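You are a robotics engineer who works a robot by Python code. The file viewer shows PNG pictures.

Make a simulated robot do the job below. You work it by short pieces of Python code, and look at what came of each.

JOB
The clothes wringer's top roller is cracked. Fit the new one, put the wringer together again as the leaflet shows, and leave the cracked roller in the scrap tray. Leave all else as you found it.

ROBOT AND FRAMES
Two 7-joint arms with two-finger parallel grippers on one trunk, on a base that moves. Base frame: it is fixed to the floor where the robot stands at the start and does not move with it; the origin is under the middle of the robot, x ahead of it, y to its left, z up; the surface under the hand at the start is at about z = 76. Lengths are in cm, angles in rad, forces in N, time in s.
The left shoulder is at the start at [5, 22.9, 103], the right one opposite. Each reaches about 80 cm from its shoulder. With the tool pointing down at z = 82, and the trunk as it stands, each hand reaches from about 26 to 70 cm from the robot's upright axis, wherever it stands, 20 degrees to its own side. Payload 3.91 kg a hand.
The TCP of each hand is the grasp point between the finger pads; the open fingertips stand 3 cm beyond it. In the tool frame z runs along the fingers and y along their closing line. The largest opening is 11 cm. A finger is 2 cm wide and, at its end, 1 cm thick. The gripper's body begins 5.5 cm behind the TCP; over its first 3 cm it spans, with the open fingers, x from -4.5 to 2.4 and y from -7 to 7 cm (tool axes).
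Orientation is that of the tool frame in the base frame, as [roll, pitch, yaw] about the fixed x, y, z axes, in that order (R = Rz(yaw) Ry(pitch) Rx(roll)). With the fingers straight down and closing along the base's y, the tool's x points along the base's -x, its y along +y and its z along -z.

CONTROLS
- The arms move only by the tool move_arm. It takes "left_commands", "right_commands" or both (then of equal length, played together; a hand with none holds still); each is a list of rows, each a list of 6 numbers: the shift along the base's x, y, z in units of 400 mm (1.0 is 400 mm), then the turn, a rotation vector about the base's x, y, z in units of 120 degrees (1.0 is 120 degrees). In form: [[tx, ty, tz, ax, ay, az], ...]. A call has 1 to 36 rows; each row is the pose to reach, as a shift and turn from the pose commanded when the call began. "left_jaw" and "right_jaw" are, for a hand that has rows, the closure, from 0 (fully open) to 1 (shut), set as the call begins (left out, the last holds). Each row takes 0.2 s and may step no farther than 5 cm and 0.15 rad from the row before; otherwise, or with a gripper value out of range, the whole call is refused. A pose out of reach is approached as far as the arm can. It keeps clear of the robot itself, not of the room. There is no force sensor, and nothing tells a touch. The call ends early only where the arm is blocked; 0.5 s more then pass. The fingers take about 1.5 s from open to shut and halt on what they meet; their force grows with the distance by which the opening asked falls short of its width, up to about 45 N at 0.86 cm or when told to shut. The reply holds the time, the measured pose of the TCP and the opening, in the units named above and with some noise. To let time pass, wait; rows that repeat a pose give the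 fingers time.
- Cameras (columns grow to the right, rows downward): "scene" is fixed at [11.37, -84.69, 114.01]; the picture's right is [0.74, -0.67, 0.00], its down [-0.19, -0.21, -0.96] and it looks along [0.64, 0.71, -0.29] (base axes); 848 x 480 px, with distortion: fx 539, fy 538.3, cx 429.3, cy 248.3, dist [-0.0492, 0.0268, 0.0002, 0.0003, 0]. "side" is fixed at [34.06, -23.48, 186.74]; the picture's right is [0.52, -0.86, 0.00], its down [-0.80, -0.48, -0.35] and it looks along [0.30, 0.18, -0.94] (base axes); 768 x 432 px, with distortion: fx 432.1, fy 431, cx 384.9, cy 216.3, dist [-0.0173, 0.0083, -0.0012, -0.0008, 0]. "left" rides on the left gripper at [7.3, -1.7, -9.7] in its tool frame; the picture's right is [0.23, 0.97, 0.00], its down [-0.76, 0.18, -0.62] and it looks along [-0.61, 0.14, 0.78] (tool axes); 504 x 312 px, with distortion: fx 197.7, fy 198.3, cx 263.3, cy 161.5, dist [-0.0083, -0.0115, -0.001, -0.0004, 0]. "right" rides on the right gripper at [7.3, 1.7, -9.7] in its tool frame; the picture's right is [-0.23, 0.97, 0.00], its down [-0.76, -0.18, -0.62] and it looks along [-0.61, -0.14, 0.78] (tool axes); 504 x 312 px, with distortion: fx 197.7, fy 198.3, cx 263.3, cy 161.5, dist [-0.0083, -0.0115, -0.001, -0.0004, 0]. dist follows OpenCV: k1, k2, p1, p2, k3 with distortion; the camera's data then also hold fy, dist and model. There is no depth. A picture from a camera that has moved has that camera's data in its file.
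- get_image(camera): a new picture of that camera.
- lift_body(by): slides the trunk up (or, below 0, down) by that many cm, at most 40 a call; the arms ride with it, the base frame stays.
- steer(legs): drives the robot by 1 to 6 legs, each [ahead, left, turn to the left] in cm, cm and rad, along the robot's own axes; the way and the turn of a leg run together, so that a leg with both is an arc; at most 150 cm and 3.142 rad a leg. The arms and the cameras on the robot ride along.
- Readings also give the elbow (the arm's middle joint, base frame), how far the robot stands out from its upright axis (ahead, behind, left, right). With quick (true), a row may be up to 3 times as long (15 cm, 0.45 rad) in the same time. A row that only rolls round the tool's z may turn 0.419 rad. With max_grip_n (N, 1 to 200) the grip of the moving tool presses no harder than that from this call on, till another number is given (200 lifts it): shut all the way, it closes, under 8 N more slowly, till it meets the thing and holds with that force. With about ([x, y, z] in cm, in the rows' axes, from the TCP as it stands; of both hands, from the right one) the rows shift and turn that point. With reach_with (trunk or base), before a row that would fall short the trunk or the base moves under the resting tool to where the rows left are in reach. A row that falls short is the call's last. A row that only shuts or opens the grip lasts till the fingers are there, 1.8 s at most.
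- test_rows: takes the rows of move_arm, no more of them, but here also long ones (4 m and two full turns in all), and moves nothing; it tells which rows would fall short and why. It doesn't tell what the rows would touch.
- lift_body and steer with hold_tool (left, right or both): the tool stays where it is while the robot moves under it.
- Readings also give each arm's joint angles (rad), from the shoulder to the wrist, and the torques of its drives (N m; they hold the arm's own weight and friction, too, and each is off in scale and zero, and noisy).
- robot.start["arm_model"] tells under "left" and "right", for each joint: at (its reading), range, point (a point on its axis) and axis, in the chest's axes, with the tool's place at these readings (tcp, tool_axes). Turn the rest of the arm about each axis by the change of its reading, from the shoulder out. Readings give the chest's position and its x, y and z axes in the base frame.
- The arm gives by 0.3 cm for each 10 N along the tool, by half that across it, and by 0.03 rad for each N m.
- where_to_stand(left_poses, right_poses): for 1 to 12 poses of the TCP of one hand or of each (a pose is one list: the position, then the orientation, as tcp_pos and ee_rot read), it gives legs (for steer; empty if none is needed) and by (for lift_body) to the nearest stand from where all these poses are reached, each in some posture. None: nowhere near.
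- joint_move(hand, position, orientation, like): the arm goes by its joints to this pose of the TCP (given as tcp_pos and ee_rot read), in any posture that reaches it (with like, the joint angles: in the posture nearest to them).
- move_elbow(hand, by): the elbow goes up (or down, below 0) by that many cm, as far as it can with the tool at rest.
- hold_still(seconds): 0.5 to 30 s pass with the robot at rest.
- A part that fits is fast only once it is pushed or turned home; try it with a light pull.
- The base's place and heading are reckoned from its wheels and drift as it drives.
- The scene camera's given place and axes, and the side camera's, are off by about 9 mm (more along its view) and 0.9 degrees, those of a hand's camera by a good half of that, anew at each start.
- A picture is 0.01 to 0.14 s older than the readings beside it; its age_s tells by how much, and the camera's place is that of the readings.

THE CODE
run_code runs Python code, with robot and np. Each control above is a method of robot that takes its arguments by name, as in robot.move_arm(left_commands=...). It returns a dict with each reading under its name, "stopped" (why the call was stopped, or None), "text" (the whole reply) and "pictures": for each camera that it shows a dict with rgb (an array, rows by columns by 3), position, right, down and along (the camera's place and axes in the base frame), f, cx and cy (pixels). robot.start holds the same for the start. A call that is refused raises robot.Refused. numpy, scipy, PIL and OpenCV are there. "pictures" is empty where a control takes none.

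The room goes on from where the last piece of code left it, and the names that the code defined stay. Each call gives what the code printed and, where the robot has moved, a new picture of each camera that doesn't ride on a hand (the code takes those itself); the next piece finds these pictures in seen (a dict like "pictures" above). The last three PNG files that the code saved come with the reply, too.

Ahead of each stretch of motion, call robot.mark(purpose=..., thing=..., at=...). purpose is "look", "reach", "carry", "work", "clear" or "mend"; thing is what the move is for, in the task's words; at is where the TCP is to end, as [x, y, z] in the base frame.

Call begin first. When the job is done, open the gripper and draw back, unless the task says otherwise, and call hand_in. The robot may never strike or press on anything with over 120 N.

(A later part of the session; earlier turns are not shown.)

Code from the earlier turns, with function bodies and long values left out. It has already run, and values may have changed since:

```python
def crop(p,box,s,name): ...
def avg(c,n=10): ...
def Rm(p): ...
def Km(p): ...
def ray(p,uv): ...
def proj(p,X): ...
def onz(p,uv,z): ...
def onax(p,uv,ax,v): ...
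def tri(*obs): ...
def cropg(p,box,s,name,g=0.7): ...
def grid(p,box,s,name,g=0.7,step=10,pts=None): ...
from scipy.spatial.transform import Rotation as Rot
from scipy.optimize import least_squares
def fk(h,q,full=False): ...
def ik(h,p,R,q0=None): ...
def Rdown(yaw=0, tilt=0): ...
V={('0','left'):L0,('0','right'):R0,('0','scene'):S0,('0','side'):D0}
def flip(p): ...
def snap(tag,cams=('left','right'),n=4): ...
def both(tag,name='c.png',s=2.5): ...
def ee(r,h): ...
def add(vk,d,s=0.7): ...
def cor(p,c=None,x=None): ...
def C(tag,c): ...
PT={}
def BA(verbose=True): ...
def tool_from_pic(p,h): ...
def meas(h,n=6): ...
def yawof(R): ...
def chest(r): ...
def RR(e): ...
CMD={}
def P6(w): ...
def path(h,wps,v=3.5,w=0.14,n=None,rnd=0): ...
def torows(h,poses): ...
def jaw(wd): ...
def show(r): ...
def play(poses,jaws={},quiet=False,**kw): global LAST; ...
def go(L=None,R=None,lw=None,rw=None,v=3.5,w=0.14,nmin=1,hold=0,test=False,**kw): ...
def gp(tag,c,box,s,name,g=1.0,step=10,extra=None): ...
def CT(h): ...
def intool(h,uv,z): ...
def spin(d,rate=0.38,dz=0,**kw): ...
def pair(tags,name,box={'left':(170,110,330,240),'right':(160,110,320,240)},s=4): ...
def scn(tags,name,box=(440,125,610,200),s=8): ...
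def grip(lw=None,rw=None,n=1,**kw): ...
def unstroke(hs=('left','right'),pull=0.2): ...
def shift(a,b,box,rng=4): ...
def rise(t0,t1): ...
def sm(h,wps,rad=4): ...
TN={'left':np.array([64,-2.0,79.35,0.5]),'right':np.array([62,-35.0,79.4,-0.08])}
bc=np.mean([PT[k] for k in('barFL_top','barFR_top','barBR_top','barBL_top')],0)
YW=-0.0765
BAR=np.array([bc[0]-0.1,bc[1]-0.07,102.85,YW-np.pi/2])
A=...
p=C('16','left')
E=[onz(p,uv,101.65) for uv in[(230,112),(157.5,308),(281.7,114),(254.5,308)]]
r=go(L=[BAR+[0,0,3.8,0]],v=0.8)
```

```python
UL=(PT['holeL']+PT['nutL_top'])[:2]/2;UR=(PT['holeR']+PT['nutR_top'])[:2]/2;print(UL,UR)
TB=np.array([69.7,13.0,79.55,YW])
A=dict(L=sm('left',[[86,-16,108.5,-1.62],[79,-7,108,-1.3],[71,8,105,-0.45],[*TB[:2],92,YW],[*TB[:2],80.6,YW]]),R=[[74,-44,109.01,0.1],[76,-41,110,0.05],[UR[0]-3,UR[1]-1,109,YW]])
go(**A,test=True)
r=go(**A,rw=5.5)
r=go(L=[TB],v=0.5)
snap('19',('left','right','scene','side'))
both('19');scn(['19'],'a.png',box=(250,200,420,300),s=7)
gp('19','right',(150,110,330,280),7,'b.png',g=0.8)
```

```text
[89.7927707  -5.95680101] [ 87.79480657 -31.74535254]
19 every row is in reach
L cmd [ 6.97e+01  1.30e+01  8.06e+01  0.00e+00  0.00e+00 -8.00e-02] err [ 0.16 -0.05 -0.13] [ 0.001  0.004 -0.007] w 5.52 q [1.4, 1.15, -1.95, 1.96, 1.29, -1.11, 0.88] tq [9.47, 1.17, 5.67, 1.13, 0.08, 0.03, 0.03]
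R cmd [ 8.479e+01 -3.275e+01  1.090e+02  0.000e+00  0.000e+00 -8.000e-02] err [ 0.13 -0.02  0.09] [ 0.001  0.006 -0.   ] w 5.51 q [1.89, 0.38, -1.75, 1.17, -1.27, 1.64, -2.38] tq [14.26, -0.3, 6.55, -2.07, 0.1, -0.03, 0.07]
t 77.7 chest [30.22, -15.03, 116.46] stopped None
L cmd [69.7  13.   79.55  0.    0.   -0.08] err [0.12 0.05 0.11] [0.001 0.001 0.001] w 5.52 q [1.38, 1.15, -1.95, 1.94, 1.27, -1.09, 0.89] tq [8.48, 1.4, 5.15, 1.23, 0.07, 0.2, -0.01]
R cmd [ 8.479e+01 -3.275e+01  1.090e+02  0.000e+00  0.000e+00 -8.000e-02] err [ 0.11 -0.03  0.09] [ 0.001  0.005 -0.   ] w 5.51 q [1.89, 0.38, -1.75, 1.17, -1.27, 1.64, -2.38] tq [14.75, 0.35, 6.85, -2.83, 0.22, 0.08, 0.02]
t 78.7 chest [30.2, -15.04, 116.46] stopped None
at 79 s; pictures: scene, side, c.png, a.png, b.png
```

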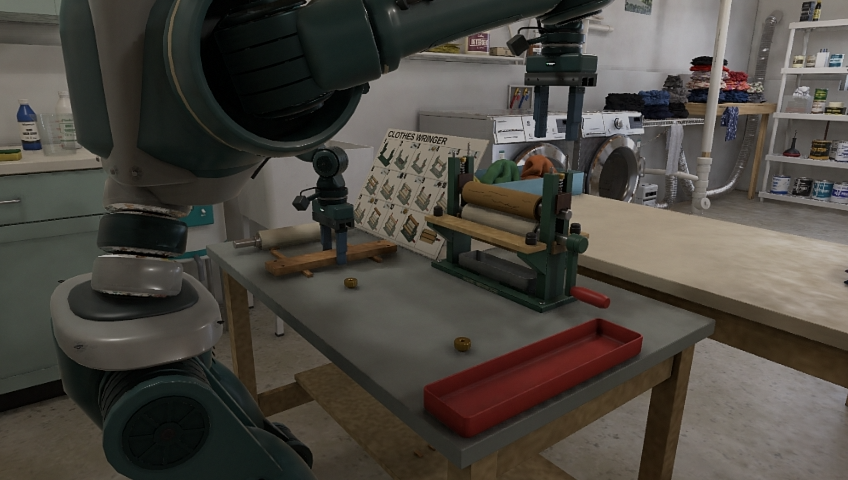

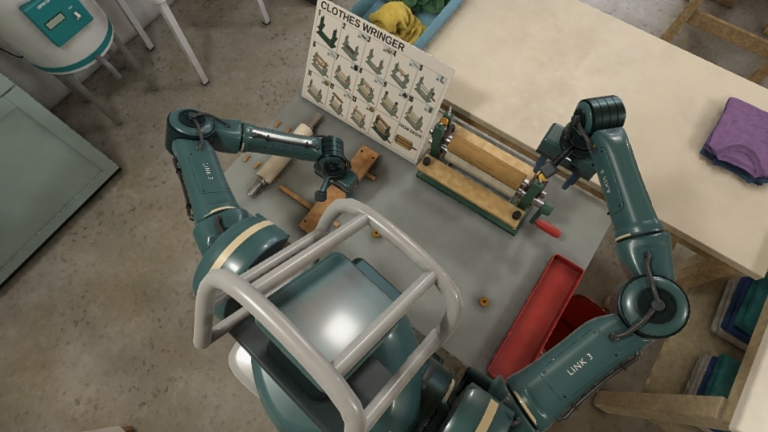

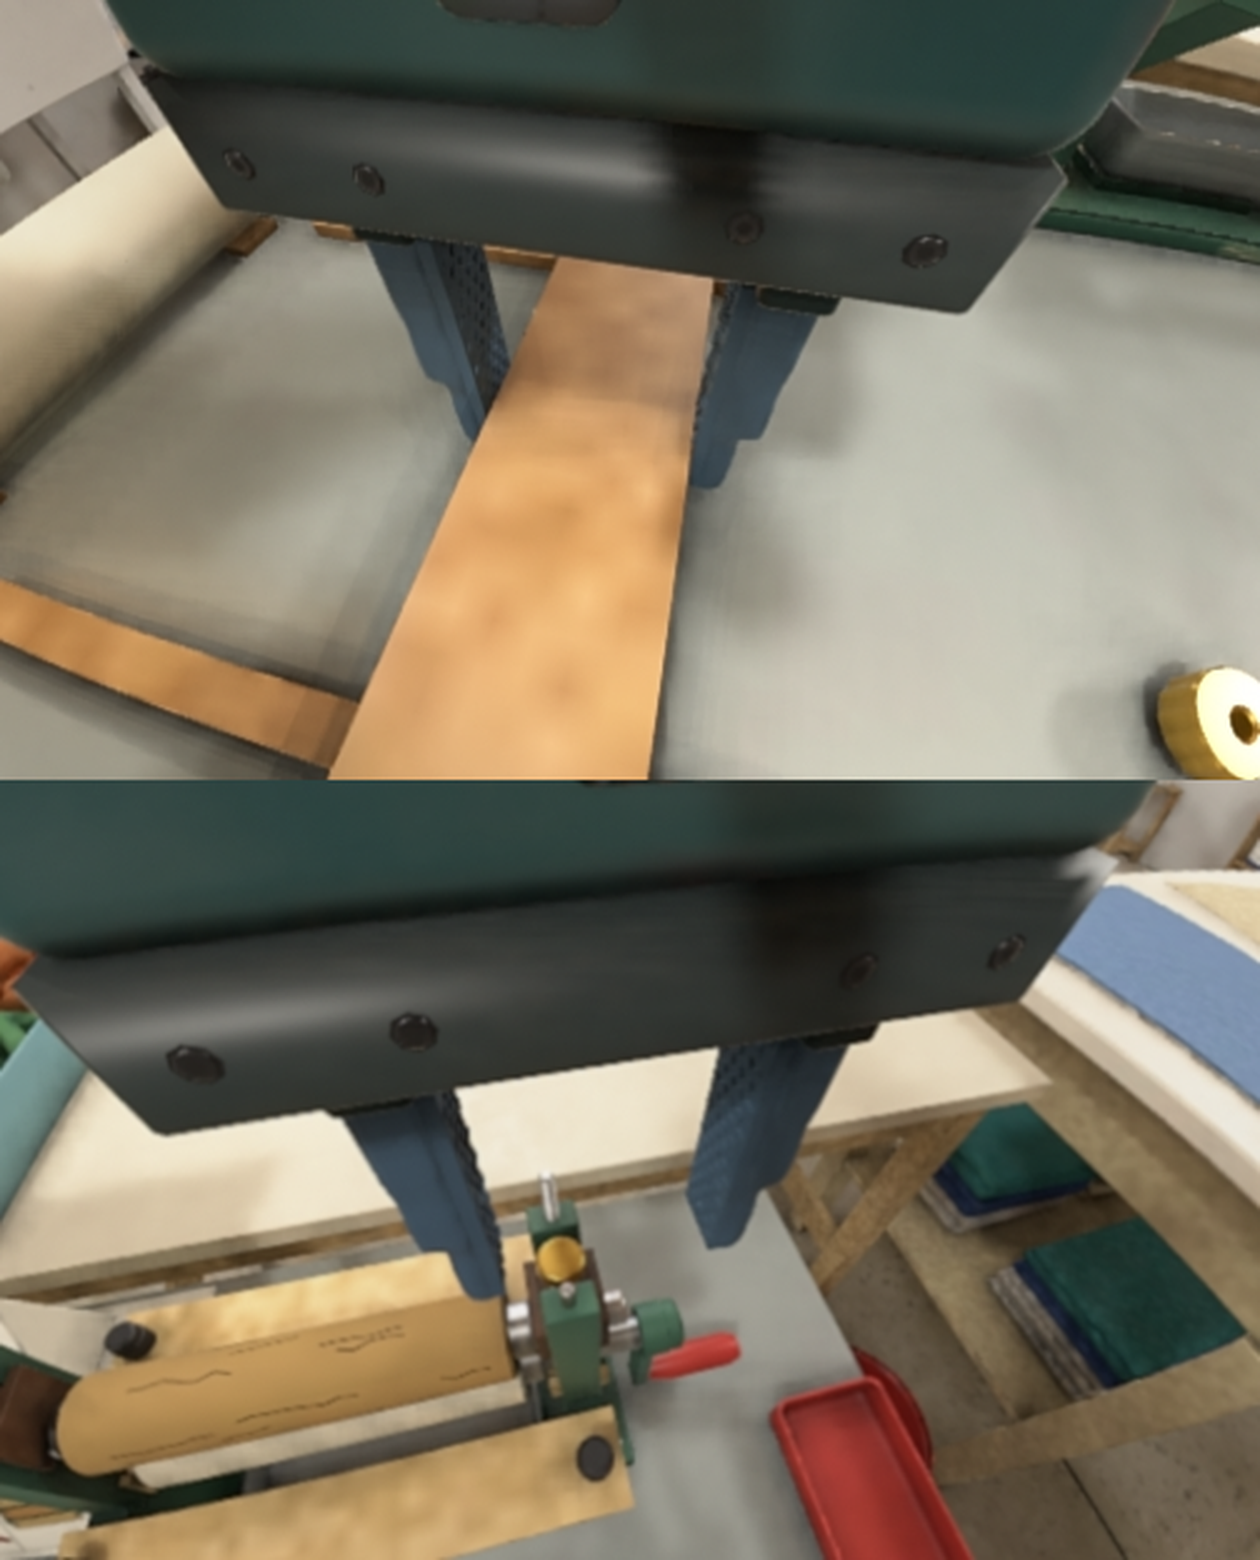

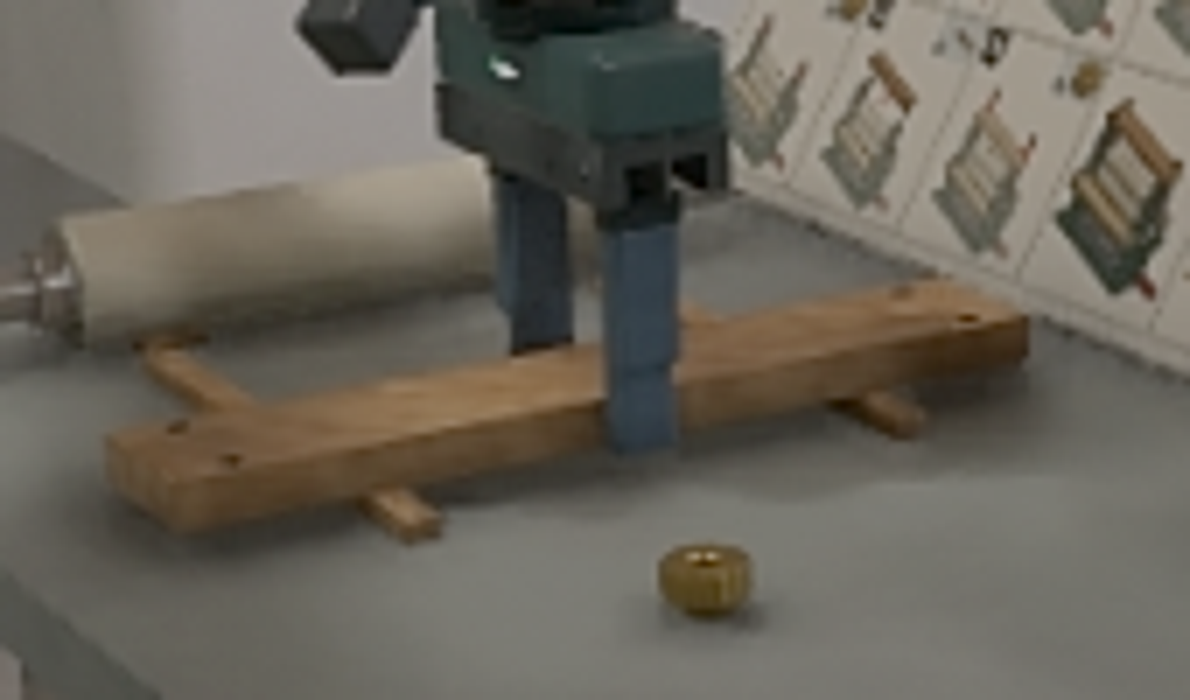

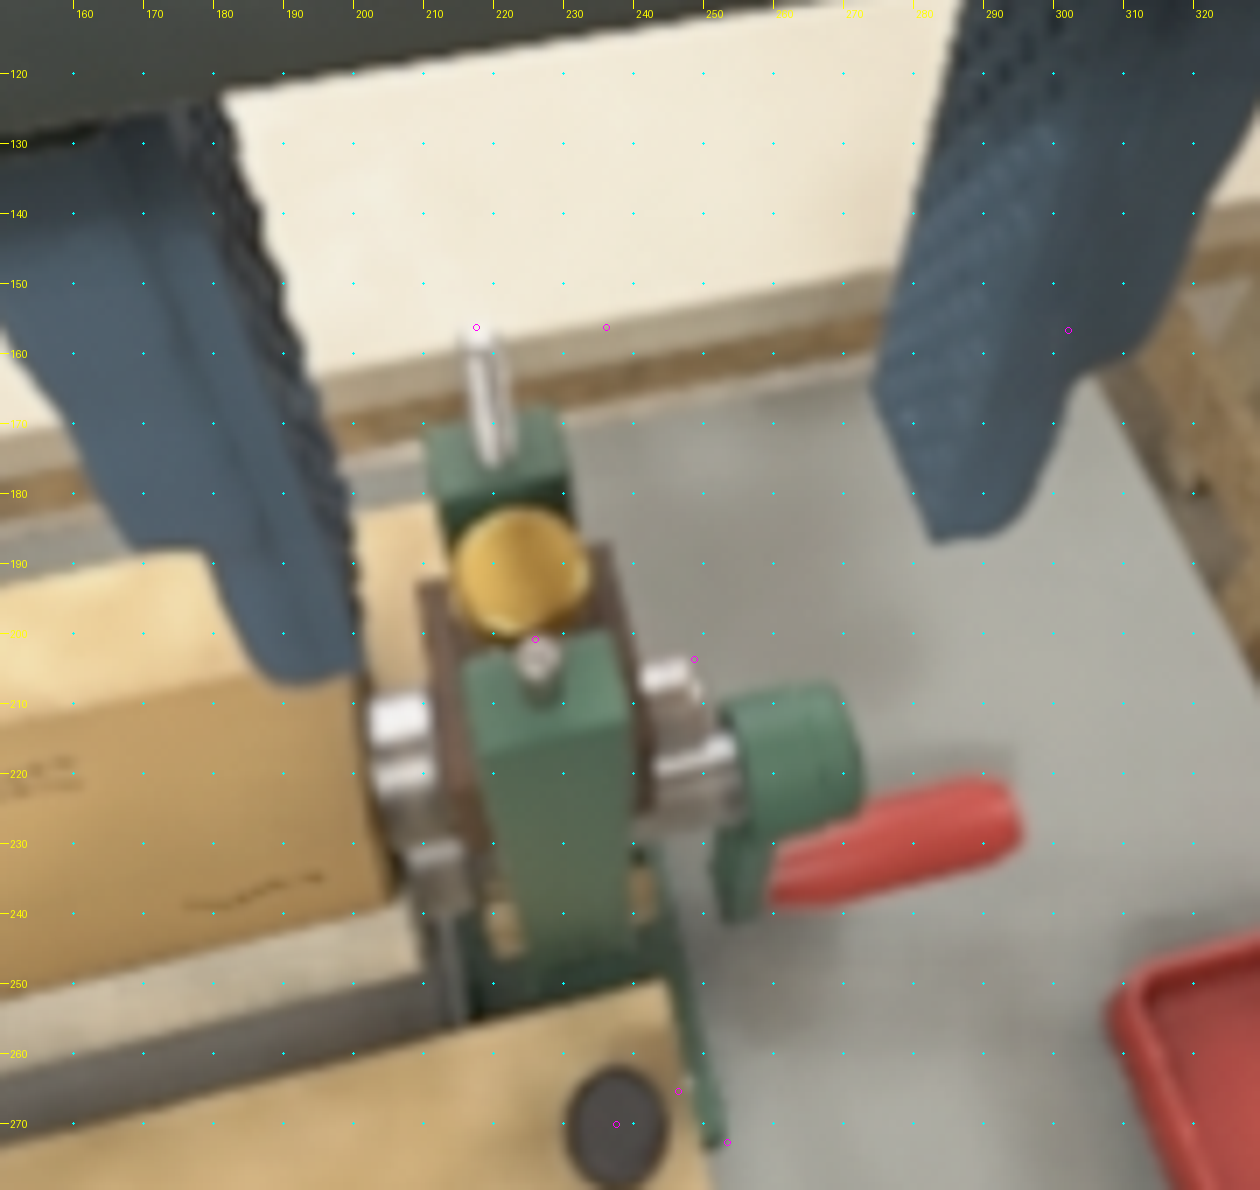

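```python
WO=np.r_[(UL+UR)/2,0];WR=Rot.from_euler('z',YW).as_matrix()
def w2(X): return (WR.T@(np.array(X)-WO)).round(2)
def fw(x): return WO+WR@np.array(x,float)
print('UL',w2([*UL,0]),'UR',w2([*UR,0]))
p=C('19','right');s=C('19','scene')
def onv(p,uv,v):
    d=WR.T@ray(p,uv);o=WR.T@(p['position']-WO);return (o+d*(v-o[1])/d[1]).round(2)
def onu(p,uv,u):
    d=WR.T@ray(p,uv);o=WR.T@(p['position']-WO);return (o+d*(u-o[0])/d[0]).round(2)
for uv in[(210,171),(229,167.5),(231.5,178.5),(212,182),(215.8,203.3),(237,199.5),(239.7,213.5),(218,217.5),(223.7,191),(214.3,193),(233.3,189.5)]: print('post',w2(onz(p,uv,100.05)))
X,e=tri((p,(236.7,187)),(s,(570.5,192.3)));print('flange',w2(X),e)
print('inner flange',w2(onz(p,(208.8,192.3),X[2])))
grid(s,(525,150,590,230),16,'a.png',g=.55,step=5)
grid(s,(440,140,500,215),16,'b.png',g=.55,step=5)
grid(C('19','side'),(420,105,560,215),9,'c.png',g=.7)
```

```text
UL [1.000e-02 1.293e+01 0.000e+00] UR [-1.000e-02 -1.293e+01  0.000e+00]
post [  2.52 -11.89 100.05]
post [  2.49 -14.01 100.05]
post [  1.06 -14.   100.05]
post [  1.11 -11.91 100.05]
post [ -1.32 -11.95 100.05]
post [ -1.4  -14.06 100.05]
post [ -2.84 -14.   100.05]
post [ -2.75 -11.93 100.05]
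post [ -0.19 -12.93 100.05]
post [ -0.2  -11.96 100.05]
post [ -0.25 -13.93 100.05]
flange [  1.69 -14.63  96.64] [0.04, 0.04]
inner flange [  1.8  -11.23  96.64]
at 79 s; pictures: a.png, b.png, c.png
```

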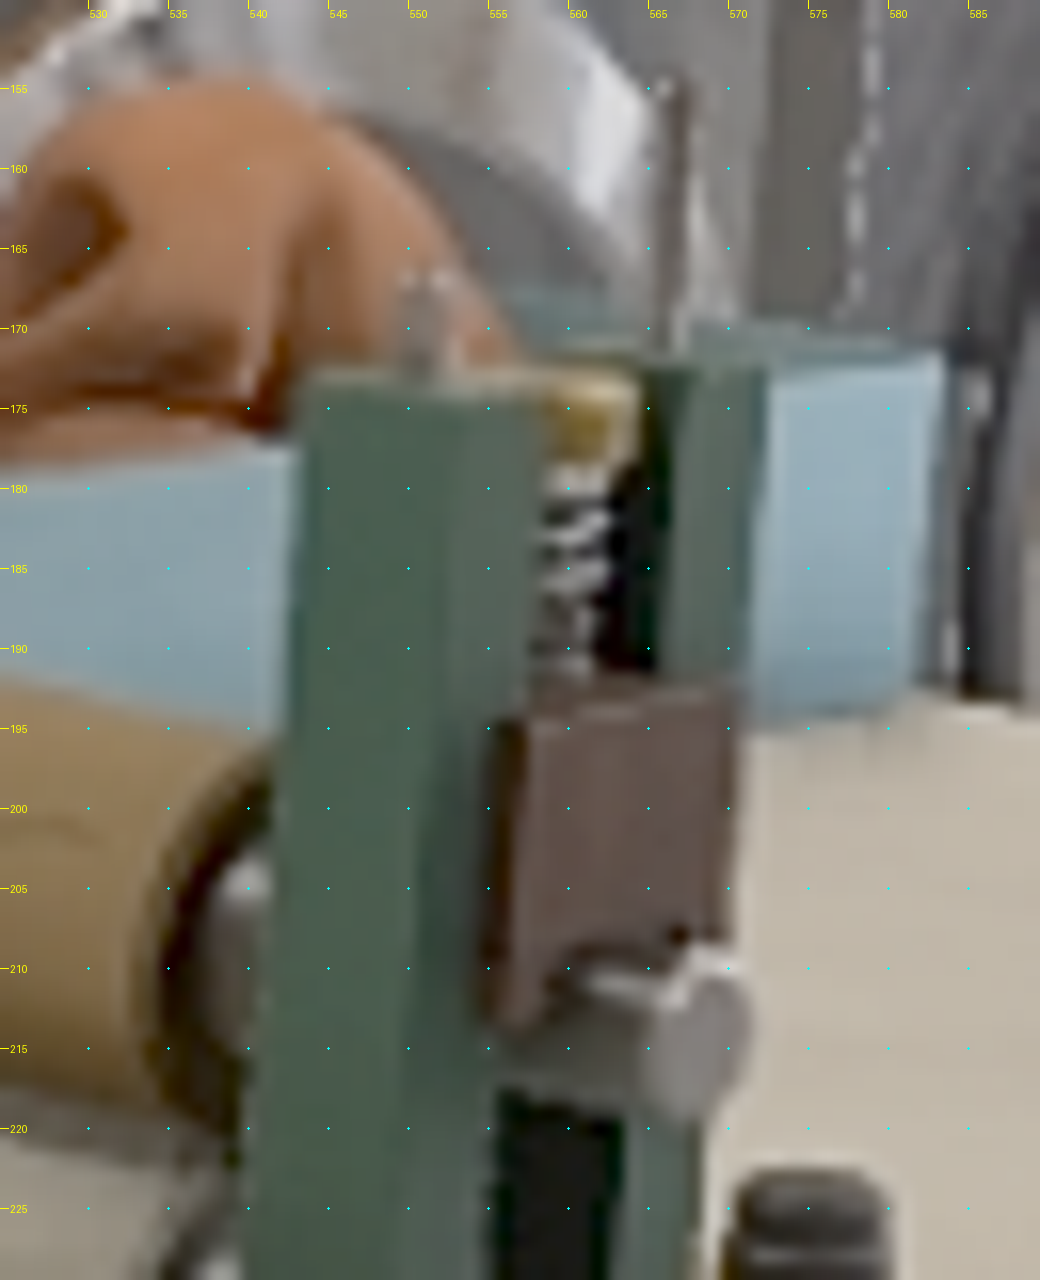

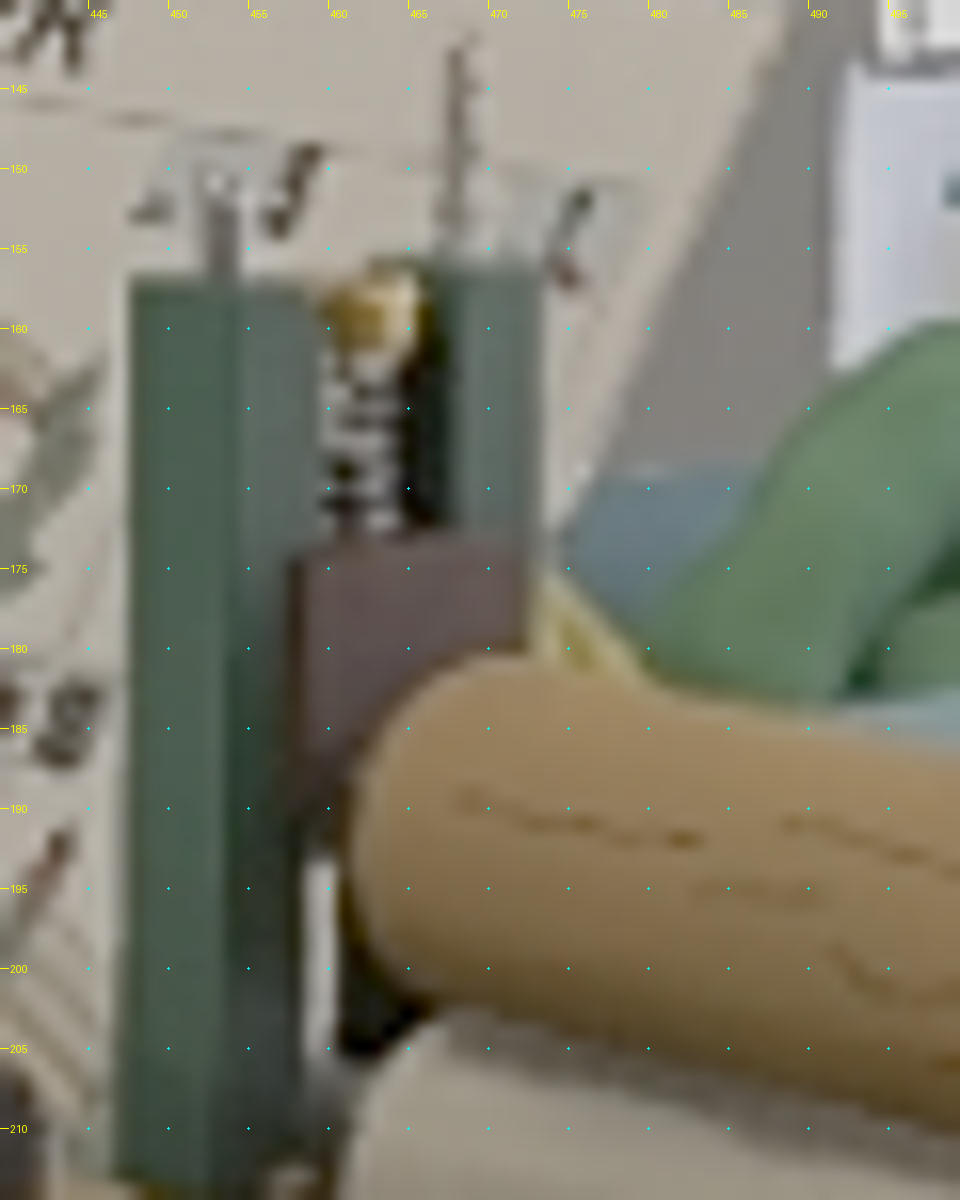

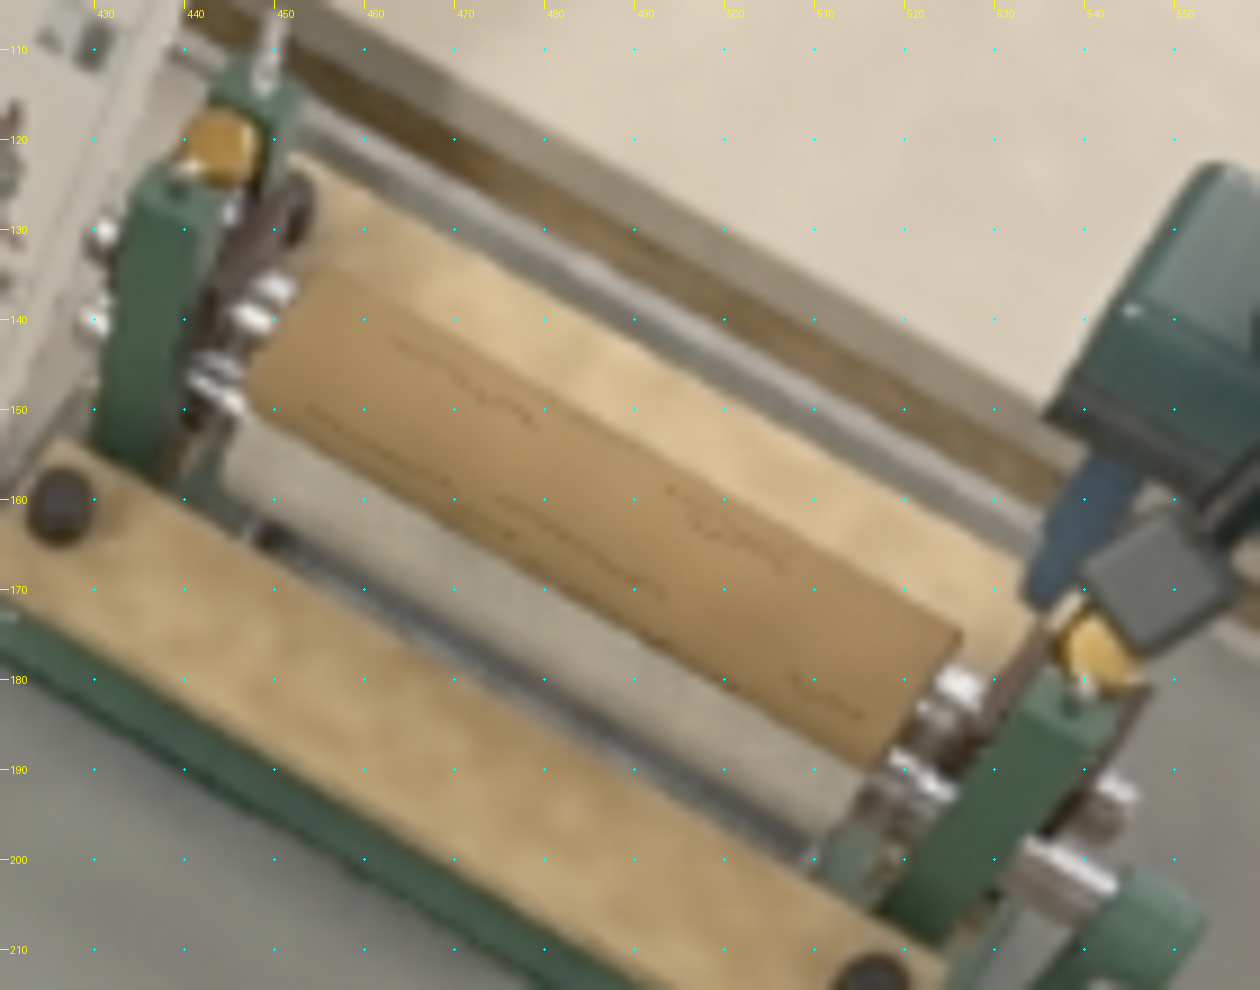

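```python
print('flange out',[onv(s,uv,-14.63) for uv in[(557.5,194.3),(570.7,192.3),(556.7,213.5),(570,209),(563,208.7)]])
print('cap',[onv(s,uv,-13.7) for uv in[(562,173.5),(561,178.5)]],'post top',onv(s,(553,174.3),-14),'dowel',onv(s,(551,166.5),-12.93),'stud',onv(s,(566.5,154.5),-12.93))
print('shaft end',[onu(s,uv,0) for uv in[(568,214.3),(568.3,209.3),(567.6,219.3)]])
print('flange inL',[onv(s,uv,11.23) for uv in[(458.5,174.3),(472.5,173),(458.3,191.5)]])
d=C('19','side')
def cyl_edges(p,uvs,zc):
    return [w2(onz(p,uv,zc)) for uv in uvs]
print('roller side',cyl_edges(d,[(526.5,174.7),(516.3,190),(454.3,133.3),(446.3,149)],93.4))
print('roller right',cyl_edges(p,[(200,205.5),(205.3,238.3)],93.4), 'collar',cyl_edges(p,[(202.5,209),(210.5,208),(249.5,203.5)],93.6))
# roller radius and centre from silhouette lines
def tangent(pv,uv):
    dd=WR.T@ray(pv,uv);o=WR.T@(pv['position']-WO);n=np.array([dd[2],-dd[0]]);n/=np.linalg.norm(n);return n,n@o[[0,2]]
T=[(s,(490,184),),(s,(490,206.3)),(d,(490,153.7)),(d,(480,169)),(p,(170,211.5)),(p,(170,246.7))]
TT=[tangent(*x) for x in T]
f=lambda x:[abs(n@x[:2]-c)-x[2] for n,c in TT]
sol=least_squares(f,[0,93.4,2.1]);print(sol.x,sol.fun)
```

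```text
flange out [array([ -1.82, -14.63,  96.66]), array([  1.69, -14.63,  96.63]), array([ -1.64, -14.63,  93.29]), array([  1.88, -14.63,  93.63]), array([-5.000e-02, -1.463e+01,  9.393e+01])]
cap [array([  0.1 , -13.7 ,  99.92]), array([-6.000e-02, -1.370e+01,  9.907e+01])] post top [ -2.61 -14.   100.05] dowel [ -1.98 -12.93 101.19] stud [  1.88 -12.93 102.98]
shaft end [array([  0.  , -15.76,  93.14]), array([  0.  , -15.73,  94.02]), array([  0.  , -15.76,  92.26])]
flange inL [array([-1.95, 11.23, 96.7 ]), array([ 1.9 , 11.23, 96.64]), array([-1.89, 11.23, 93.1 ])]
roller side [array([ 2.37, -9.92, 93.4 ]), array([-2.57, -9.83, 93.4 ]), array([ 2.38, 10.34, 93.4 ]), array([-2.54,  9.64, 93.4 ])]
roller right [array([ 1.87, -9.65, 93.4 ]), array([-2.39, -9.85, 93.4 ])] collar [array([ 1.22, -9.94, 93.6 ]), array([  1.12, -10.98,  93.6 ]), array([  0.57, -16.1 ,  93.6 ])]
[-0.23208077 93.4159605   2.10906758] [ 0.02885906  0.04407599  0.122851   -0.01284753 -0.15303151 -0.02990701]
at 79 s; pictures: none, as the robot has not moved
```

```python
robot.mark(purpose='clear',thing='top bar',at=[69.7,13,85])
grip(lw=7.2)
snap('20',('left','scene','side'))
OFF={'left':np.array([0.12,0.06,0.02]),'right':np.array([0.0,-0.03,0.0])}
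BL=np.r_[fw([-0.03,12.93,98.5])-OFF['left'],YW];BR=np.r_[fw([-0.03,-12.93,98.5])-OFF['right'],YW]
r=go(L=[[*TB[:2],83.5,YW]],quiet=True)
robot.mark(purpose='reach',thing='bearing blocks with their springs and caps',at=[float(x) for x in BL[:3]])
A=dict(L=sm('left',[[71,10,97,YW],[80,0,109,YW],[BL[0],BL[1],109,YW],[BL[0],BL[1],105,YW]],rad=3),R=sm('right',[[BR[0],BR[1],108.5,YW],[BR[0],BR[1],105,YW]],rad=2))
r=go(**A,lw=4.7,rw=4.7)
snap('21',('left','right','scene'))
def blk(v0): return [fw([u,v0+dv,96.65]) for u in(-1.8,1.8) for dv in(-1.7,1.7)]+[fw([0,v0,99.95])]
gp('21','left',(170,110,330,280),7,'a.png',g=0.8,extra=blk(12.93))
gp('21','right',(160,110,320,280),7,'b.png',g=0.8,extra=blk(-12.93))
pair(['19','20'],'c.png',box={'left':(120,90,360,312),'right':(120,90,360,312)},s=2.5) if ('20','right') in V else None
```

```text
L cmd [ 8.963e+01 -6.020e+00  1.050e+02  0.000e+00  0.000e+00 -8.000e-02] err [0.12 0.12 0.13] [0.001 0.002 0.001] w 4.74 q [1.76, 0.34, -1.66, 1.04, 1.74, -1.64, 0.7] tq [15.68, -0.04, 5.11, -1.08, 0.01, 0.2, 0.05]
R cmd [ 8.778e+01 -3.171e+01  1.050e+02  0.000e+00  0.000e+00 -8.000e-02] err [-0.11 -0.13 -0.04] [ 0.001  0.005 -0.   ] w 4.71 q [1.81, 0.29, -1.78, 1.01, -1.3, 1.58, -2.45] tq [14.99, 0.05, 6.21, -2.41, 0.11, 0.03, -0.01]
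t 83.8 chest [30.21, -15.04, 116.46] stopped None
at 84 s; pictures: scene, side, a.png, b.png
```

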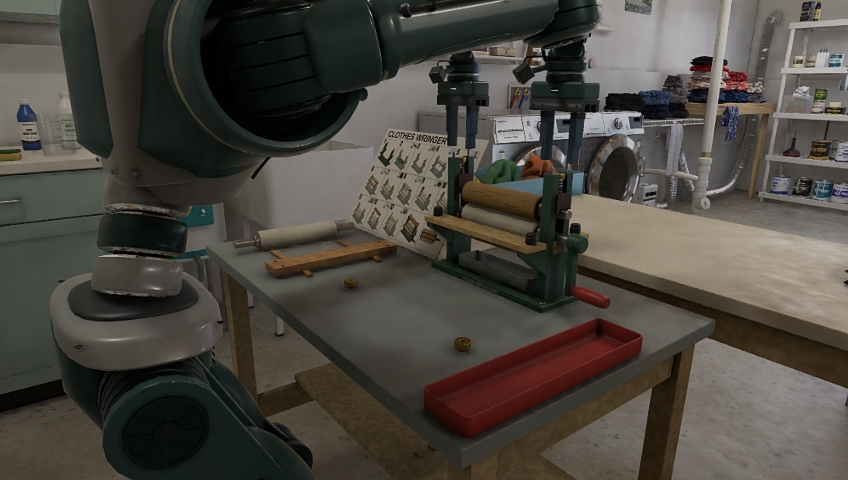

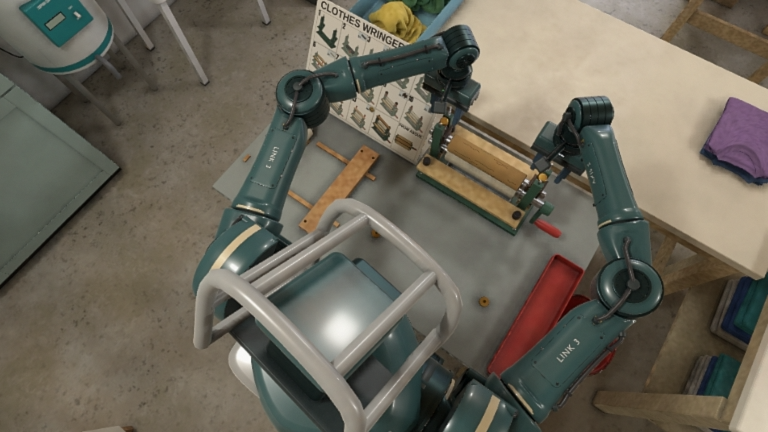

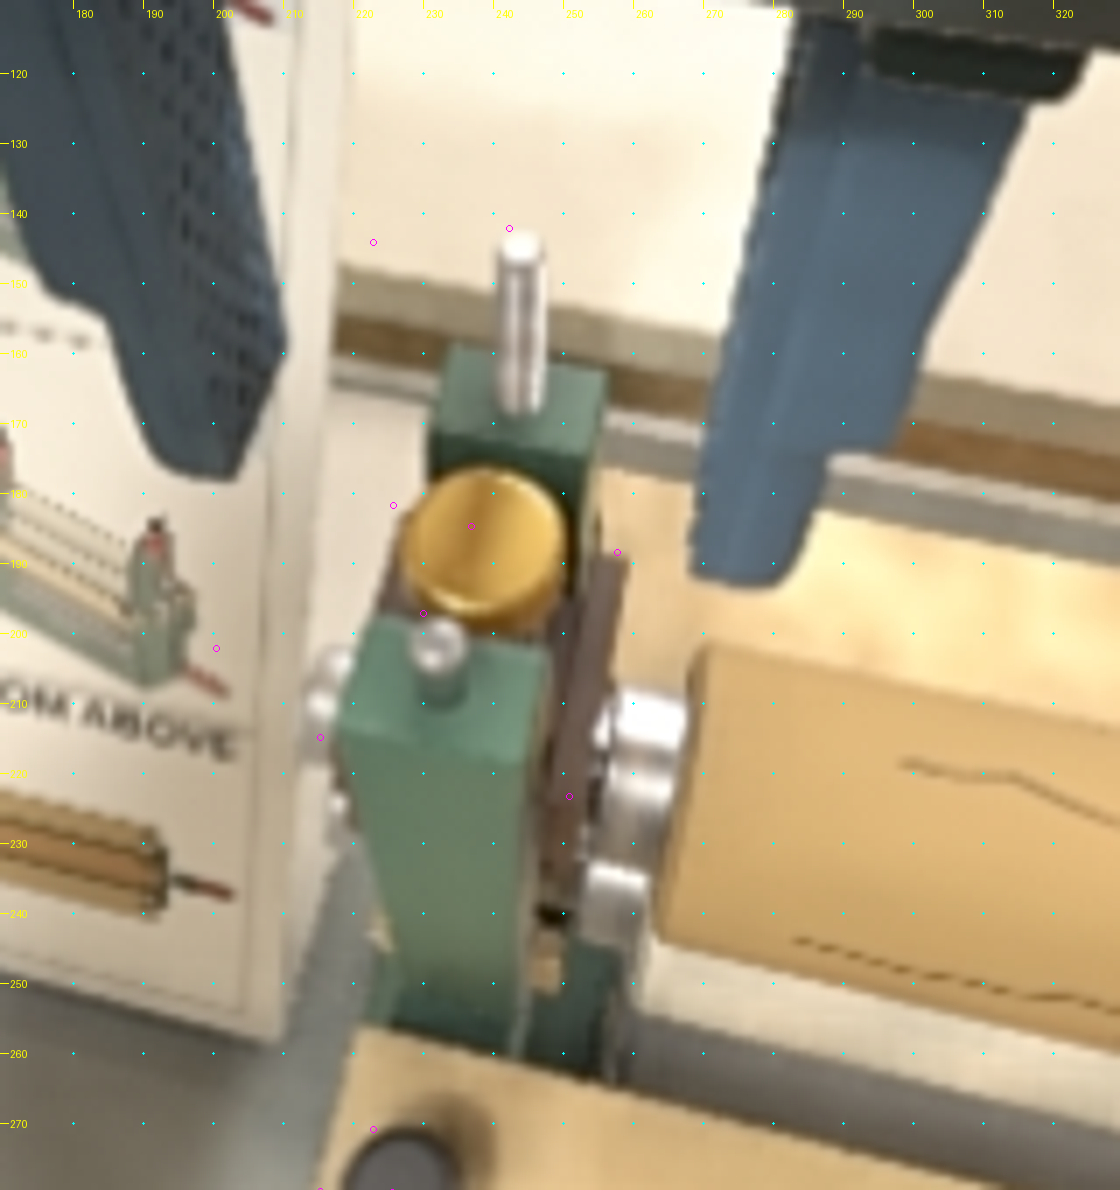

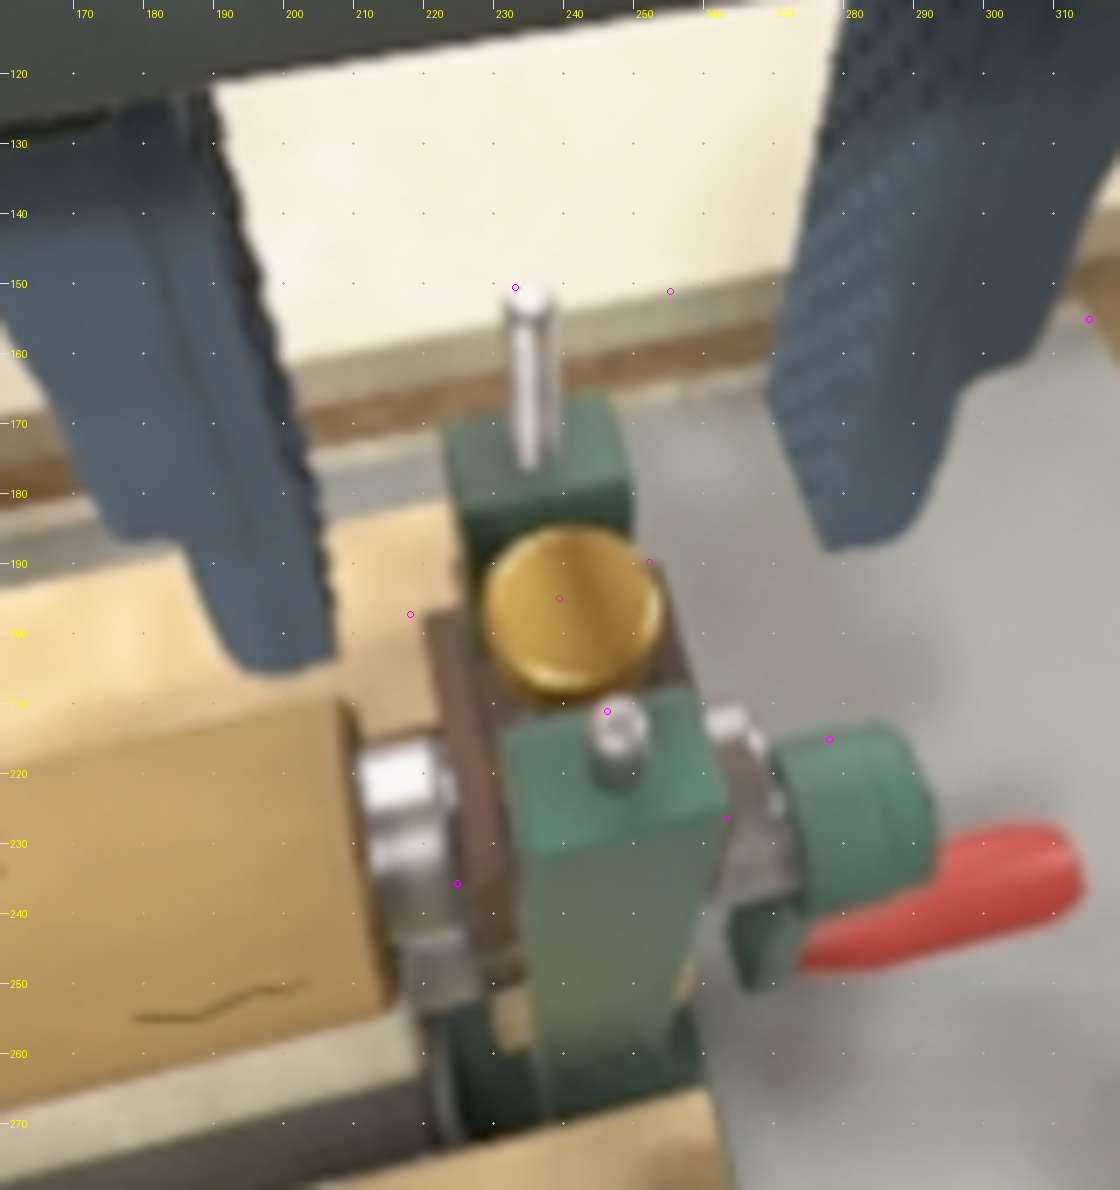

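```python
for h,uv,stud in(('left',(238.6,187),(244,145)),('right',(241.3,196.5),(235.3,152.3))):
    print(h,'cap',intool(h,uv,5.12).round(2),'stud',intool(h,stud,2.05).round(2),'pose in pic',(tool_from_pic(V['21',h],h)[0]-CMD[h][:3]).round(2))
```

```text
left cap [-0.04 -0.05  5.12] stud [-2.1  -0.03  2.05] pose in pic [-0.11 -0.08  0.14]
right cap [-0.04 -0.07  5.12] stud [-2.1  -0.09  2.05] pose in pic [-0.1  -0.08 -0.07]
at 84 s; pictures: none, as the robot has not moved
```

```python
BL[:2]+=[0.04,-0.05];BR[:2]+=[0.04,-0.07]
r=go(L=[BL],R=[BR],lw=4.3,rw=4.3,v=1.6)
r=grip(lw=0,rw=0,max_grip_n=22);show(r)
snap('22',('left','right','scene'))
robot.mark(purpose='carry',thing='bearing blocks with springs and caps to the table',at=[69,-27,81.2])
r=go(L=[BL+[0,0,3.5,0]],R=[BR+[0,0,3.5,0]],v=0.7)
snap('23',('left','right','scene'))
pair(['22','23'],'a.png',box={'left':(170,100,330,260),'right':(160,100,320,260)});scn(['22','23'],'b.png',box=(440,120,600,225),s=7)
```

```text
L cmd [ 8.967e+01 -6.070e+00  9.848e+01  0.000e+00  0.000e+00 -8.000e-02] err [ 0.07  0.02 -0.02] [0.001 0.001 0.001] w 4.33 q [1.65, 0.36, -1.69, 1.08, 1.68, -1.52, 0.72] tq [15.68, 0.06, 5.38, -0.99, 0.06, 0.13, -0.02]
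R cmd [ 8.782e+01 -3.178e+01  9.850e+01  0.000e+00  0.000e+00 -8.000e-02] err [0.01 0.   0.15] [ 0.001  0.005 -0.   ] w 4.35 q [1.7, 0.3, -1.81, 1.04, -1.36, 1.47, -2.43] tq [15.35, -0.57, 6.64, -3.01, 0.21, 0.06, 0.01]
t 85.5 chest [30.22, -15.06, 116.95] stopped None
L cmd [ 8.967e+01 -6.070e+00  9.848e+01  0.000e+00  0.000e+00 -8.000e-02] err [0.08 0.09 0.15] [0.003 0.001 0.001] w 3.41 q [1.64, 0.36, -1.7, 1.08, 1.68, -1.52, 0.72] tq [15.44, -0.77, 5.57, -1.19, 0.11, 0.19, 0.0]
R cmd [ 8.782e+01 -3.178e+01  9.850e+01  0.000e+00  0.000e+00 -8.000e-02] err [0.01 0.   0.13] [-0.     0.005 -0.   ] w 3.38 q [1.7, 0.3, -1.81, 1.03, -1.36, 1.47, -2.43] tq [15.93, 0.01, 6.28, -2.12, 0.18, 0.06, -0.07]
t 86.6 chest [30.23, -15.05, 116.95] stopped None
L cmd [ 8.9670e+01 -6.0700e+00  1.0198e+02  0.0000e+00  0.0000e+00 -8.0000e-02] err [0.13 0.28 0.18] [ 0.003 -0.     0.004] w 3.41 q [1.69, 0.35, -1.66, 1.06, 1.69, -1.59, 0.72] tq [15.81, -0.89, 5.5, -0.94, 0.06, 0.09, 0.03]
R cmd [ 8.782e+01 -3.178e+01  1.020e+02  0.000e+00  0.000e+00 -8.000e-02] err [ 0.09 -0.14  0.18] [ 0.001  0.006 -0.   ] w 3.38 q [1.75, 0.3, -1.78, 1.02, -1.34, 1.53, -2.44] tq [15.41, -0.56, 6.54, -2.39, 0.09, 0.08, -0.01]
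t 88.2 chest [30.23, -15.05, 116.95] stopped None
at 88 s; pictures: scene, side, a.png, b.png
```

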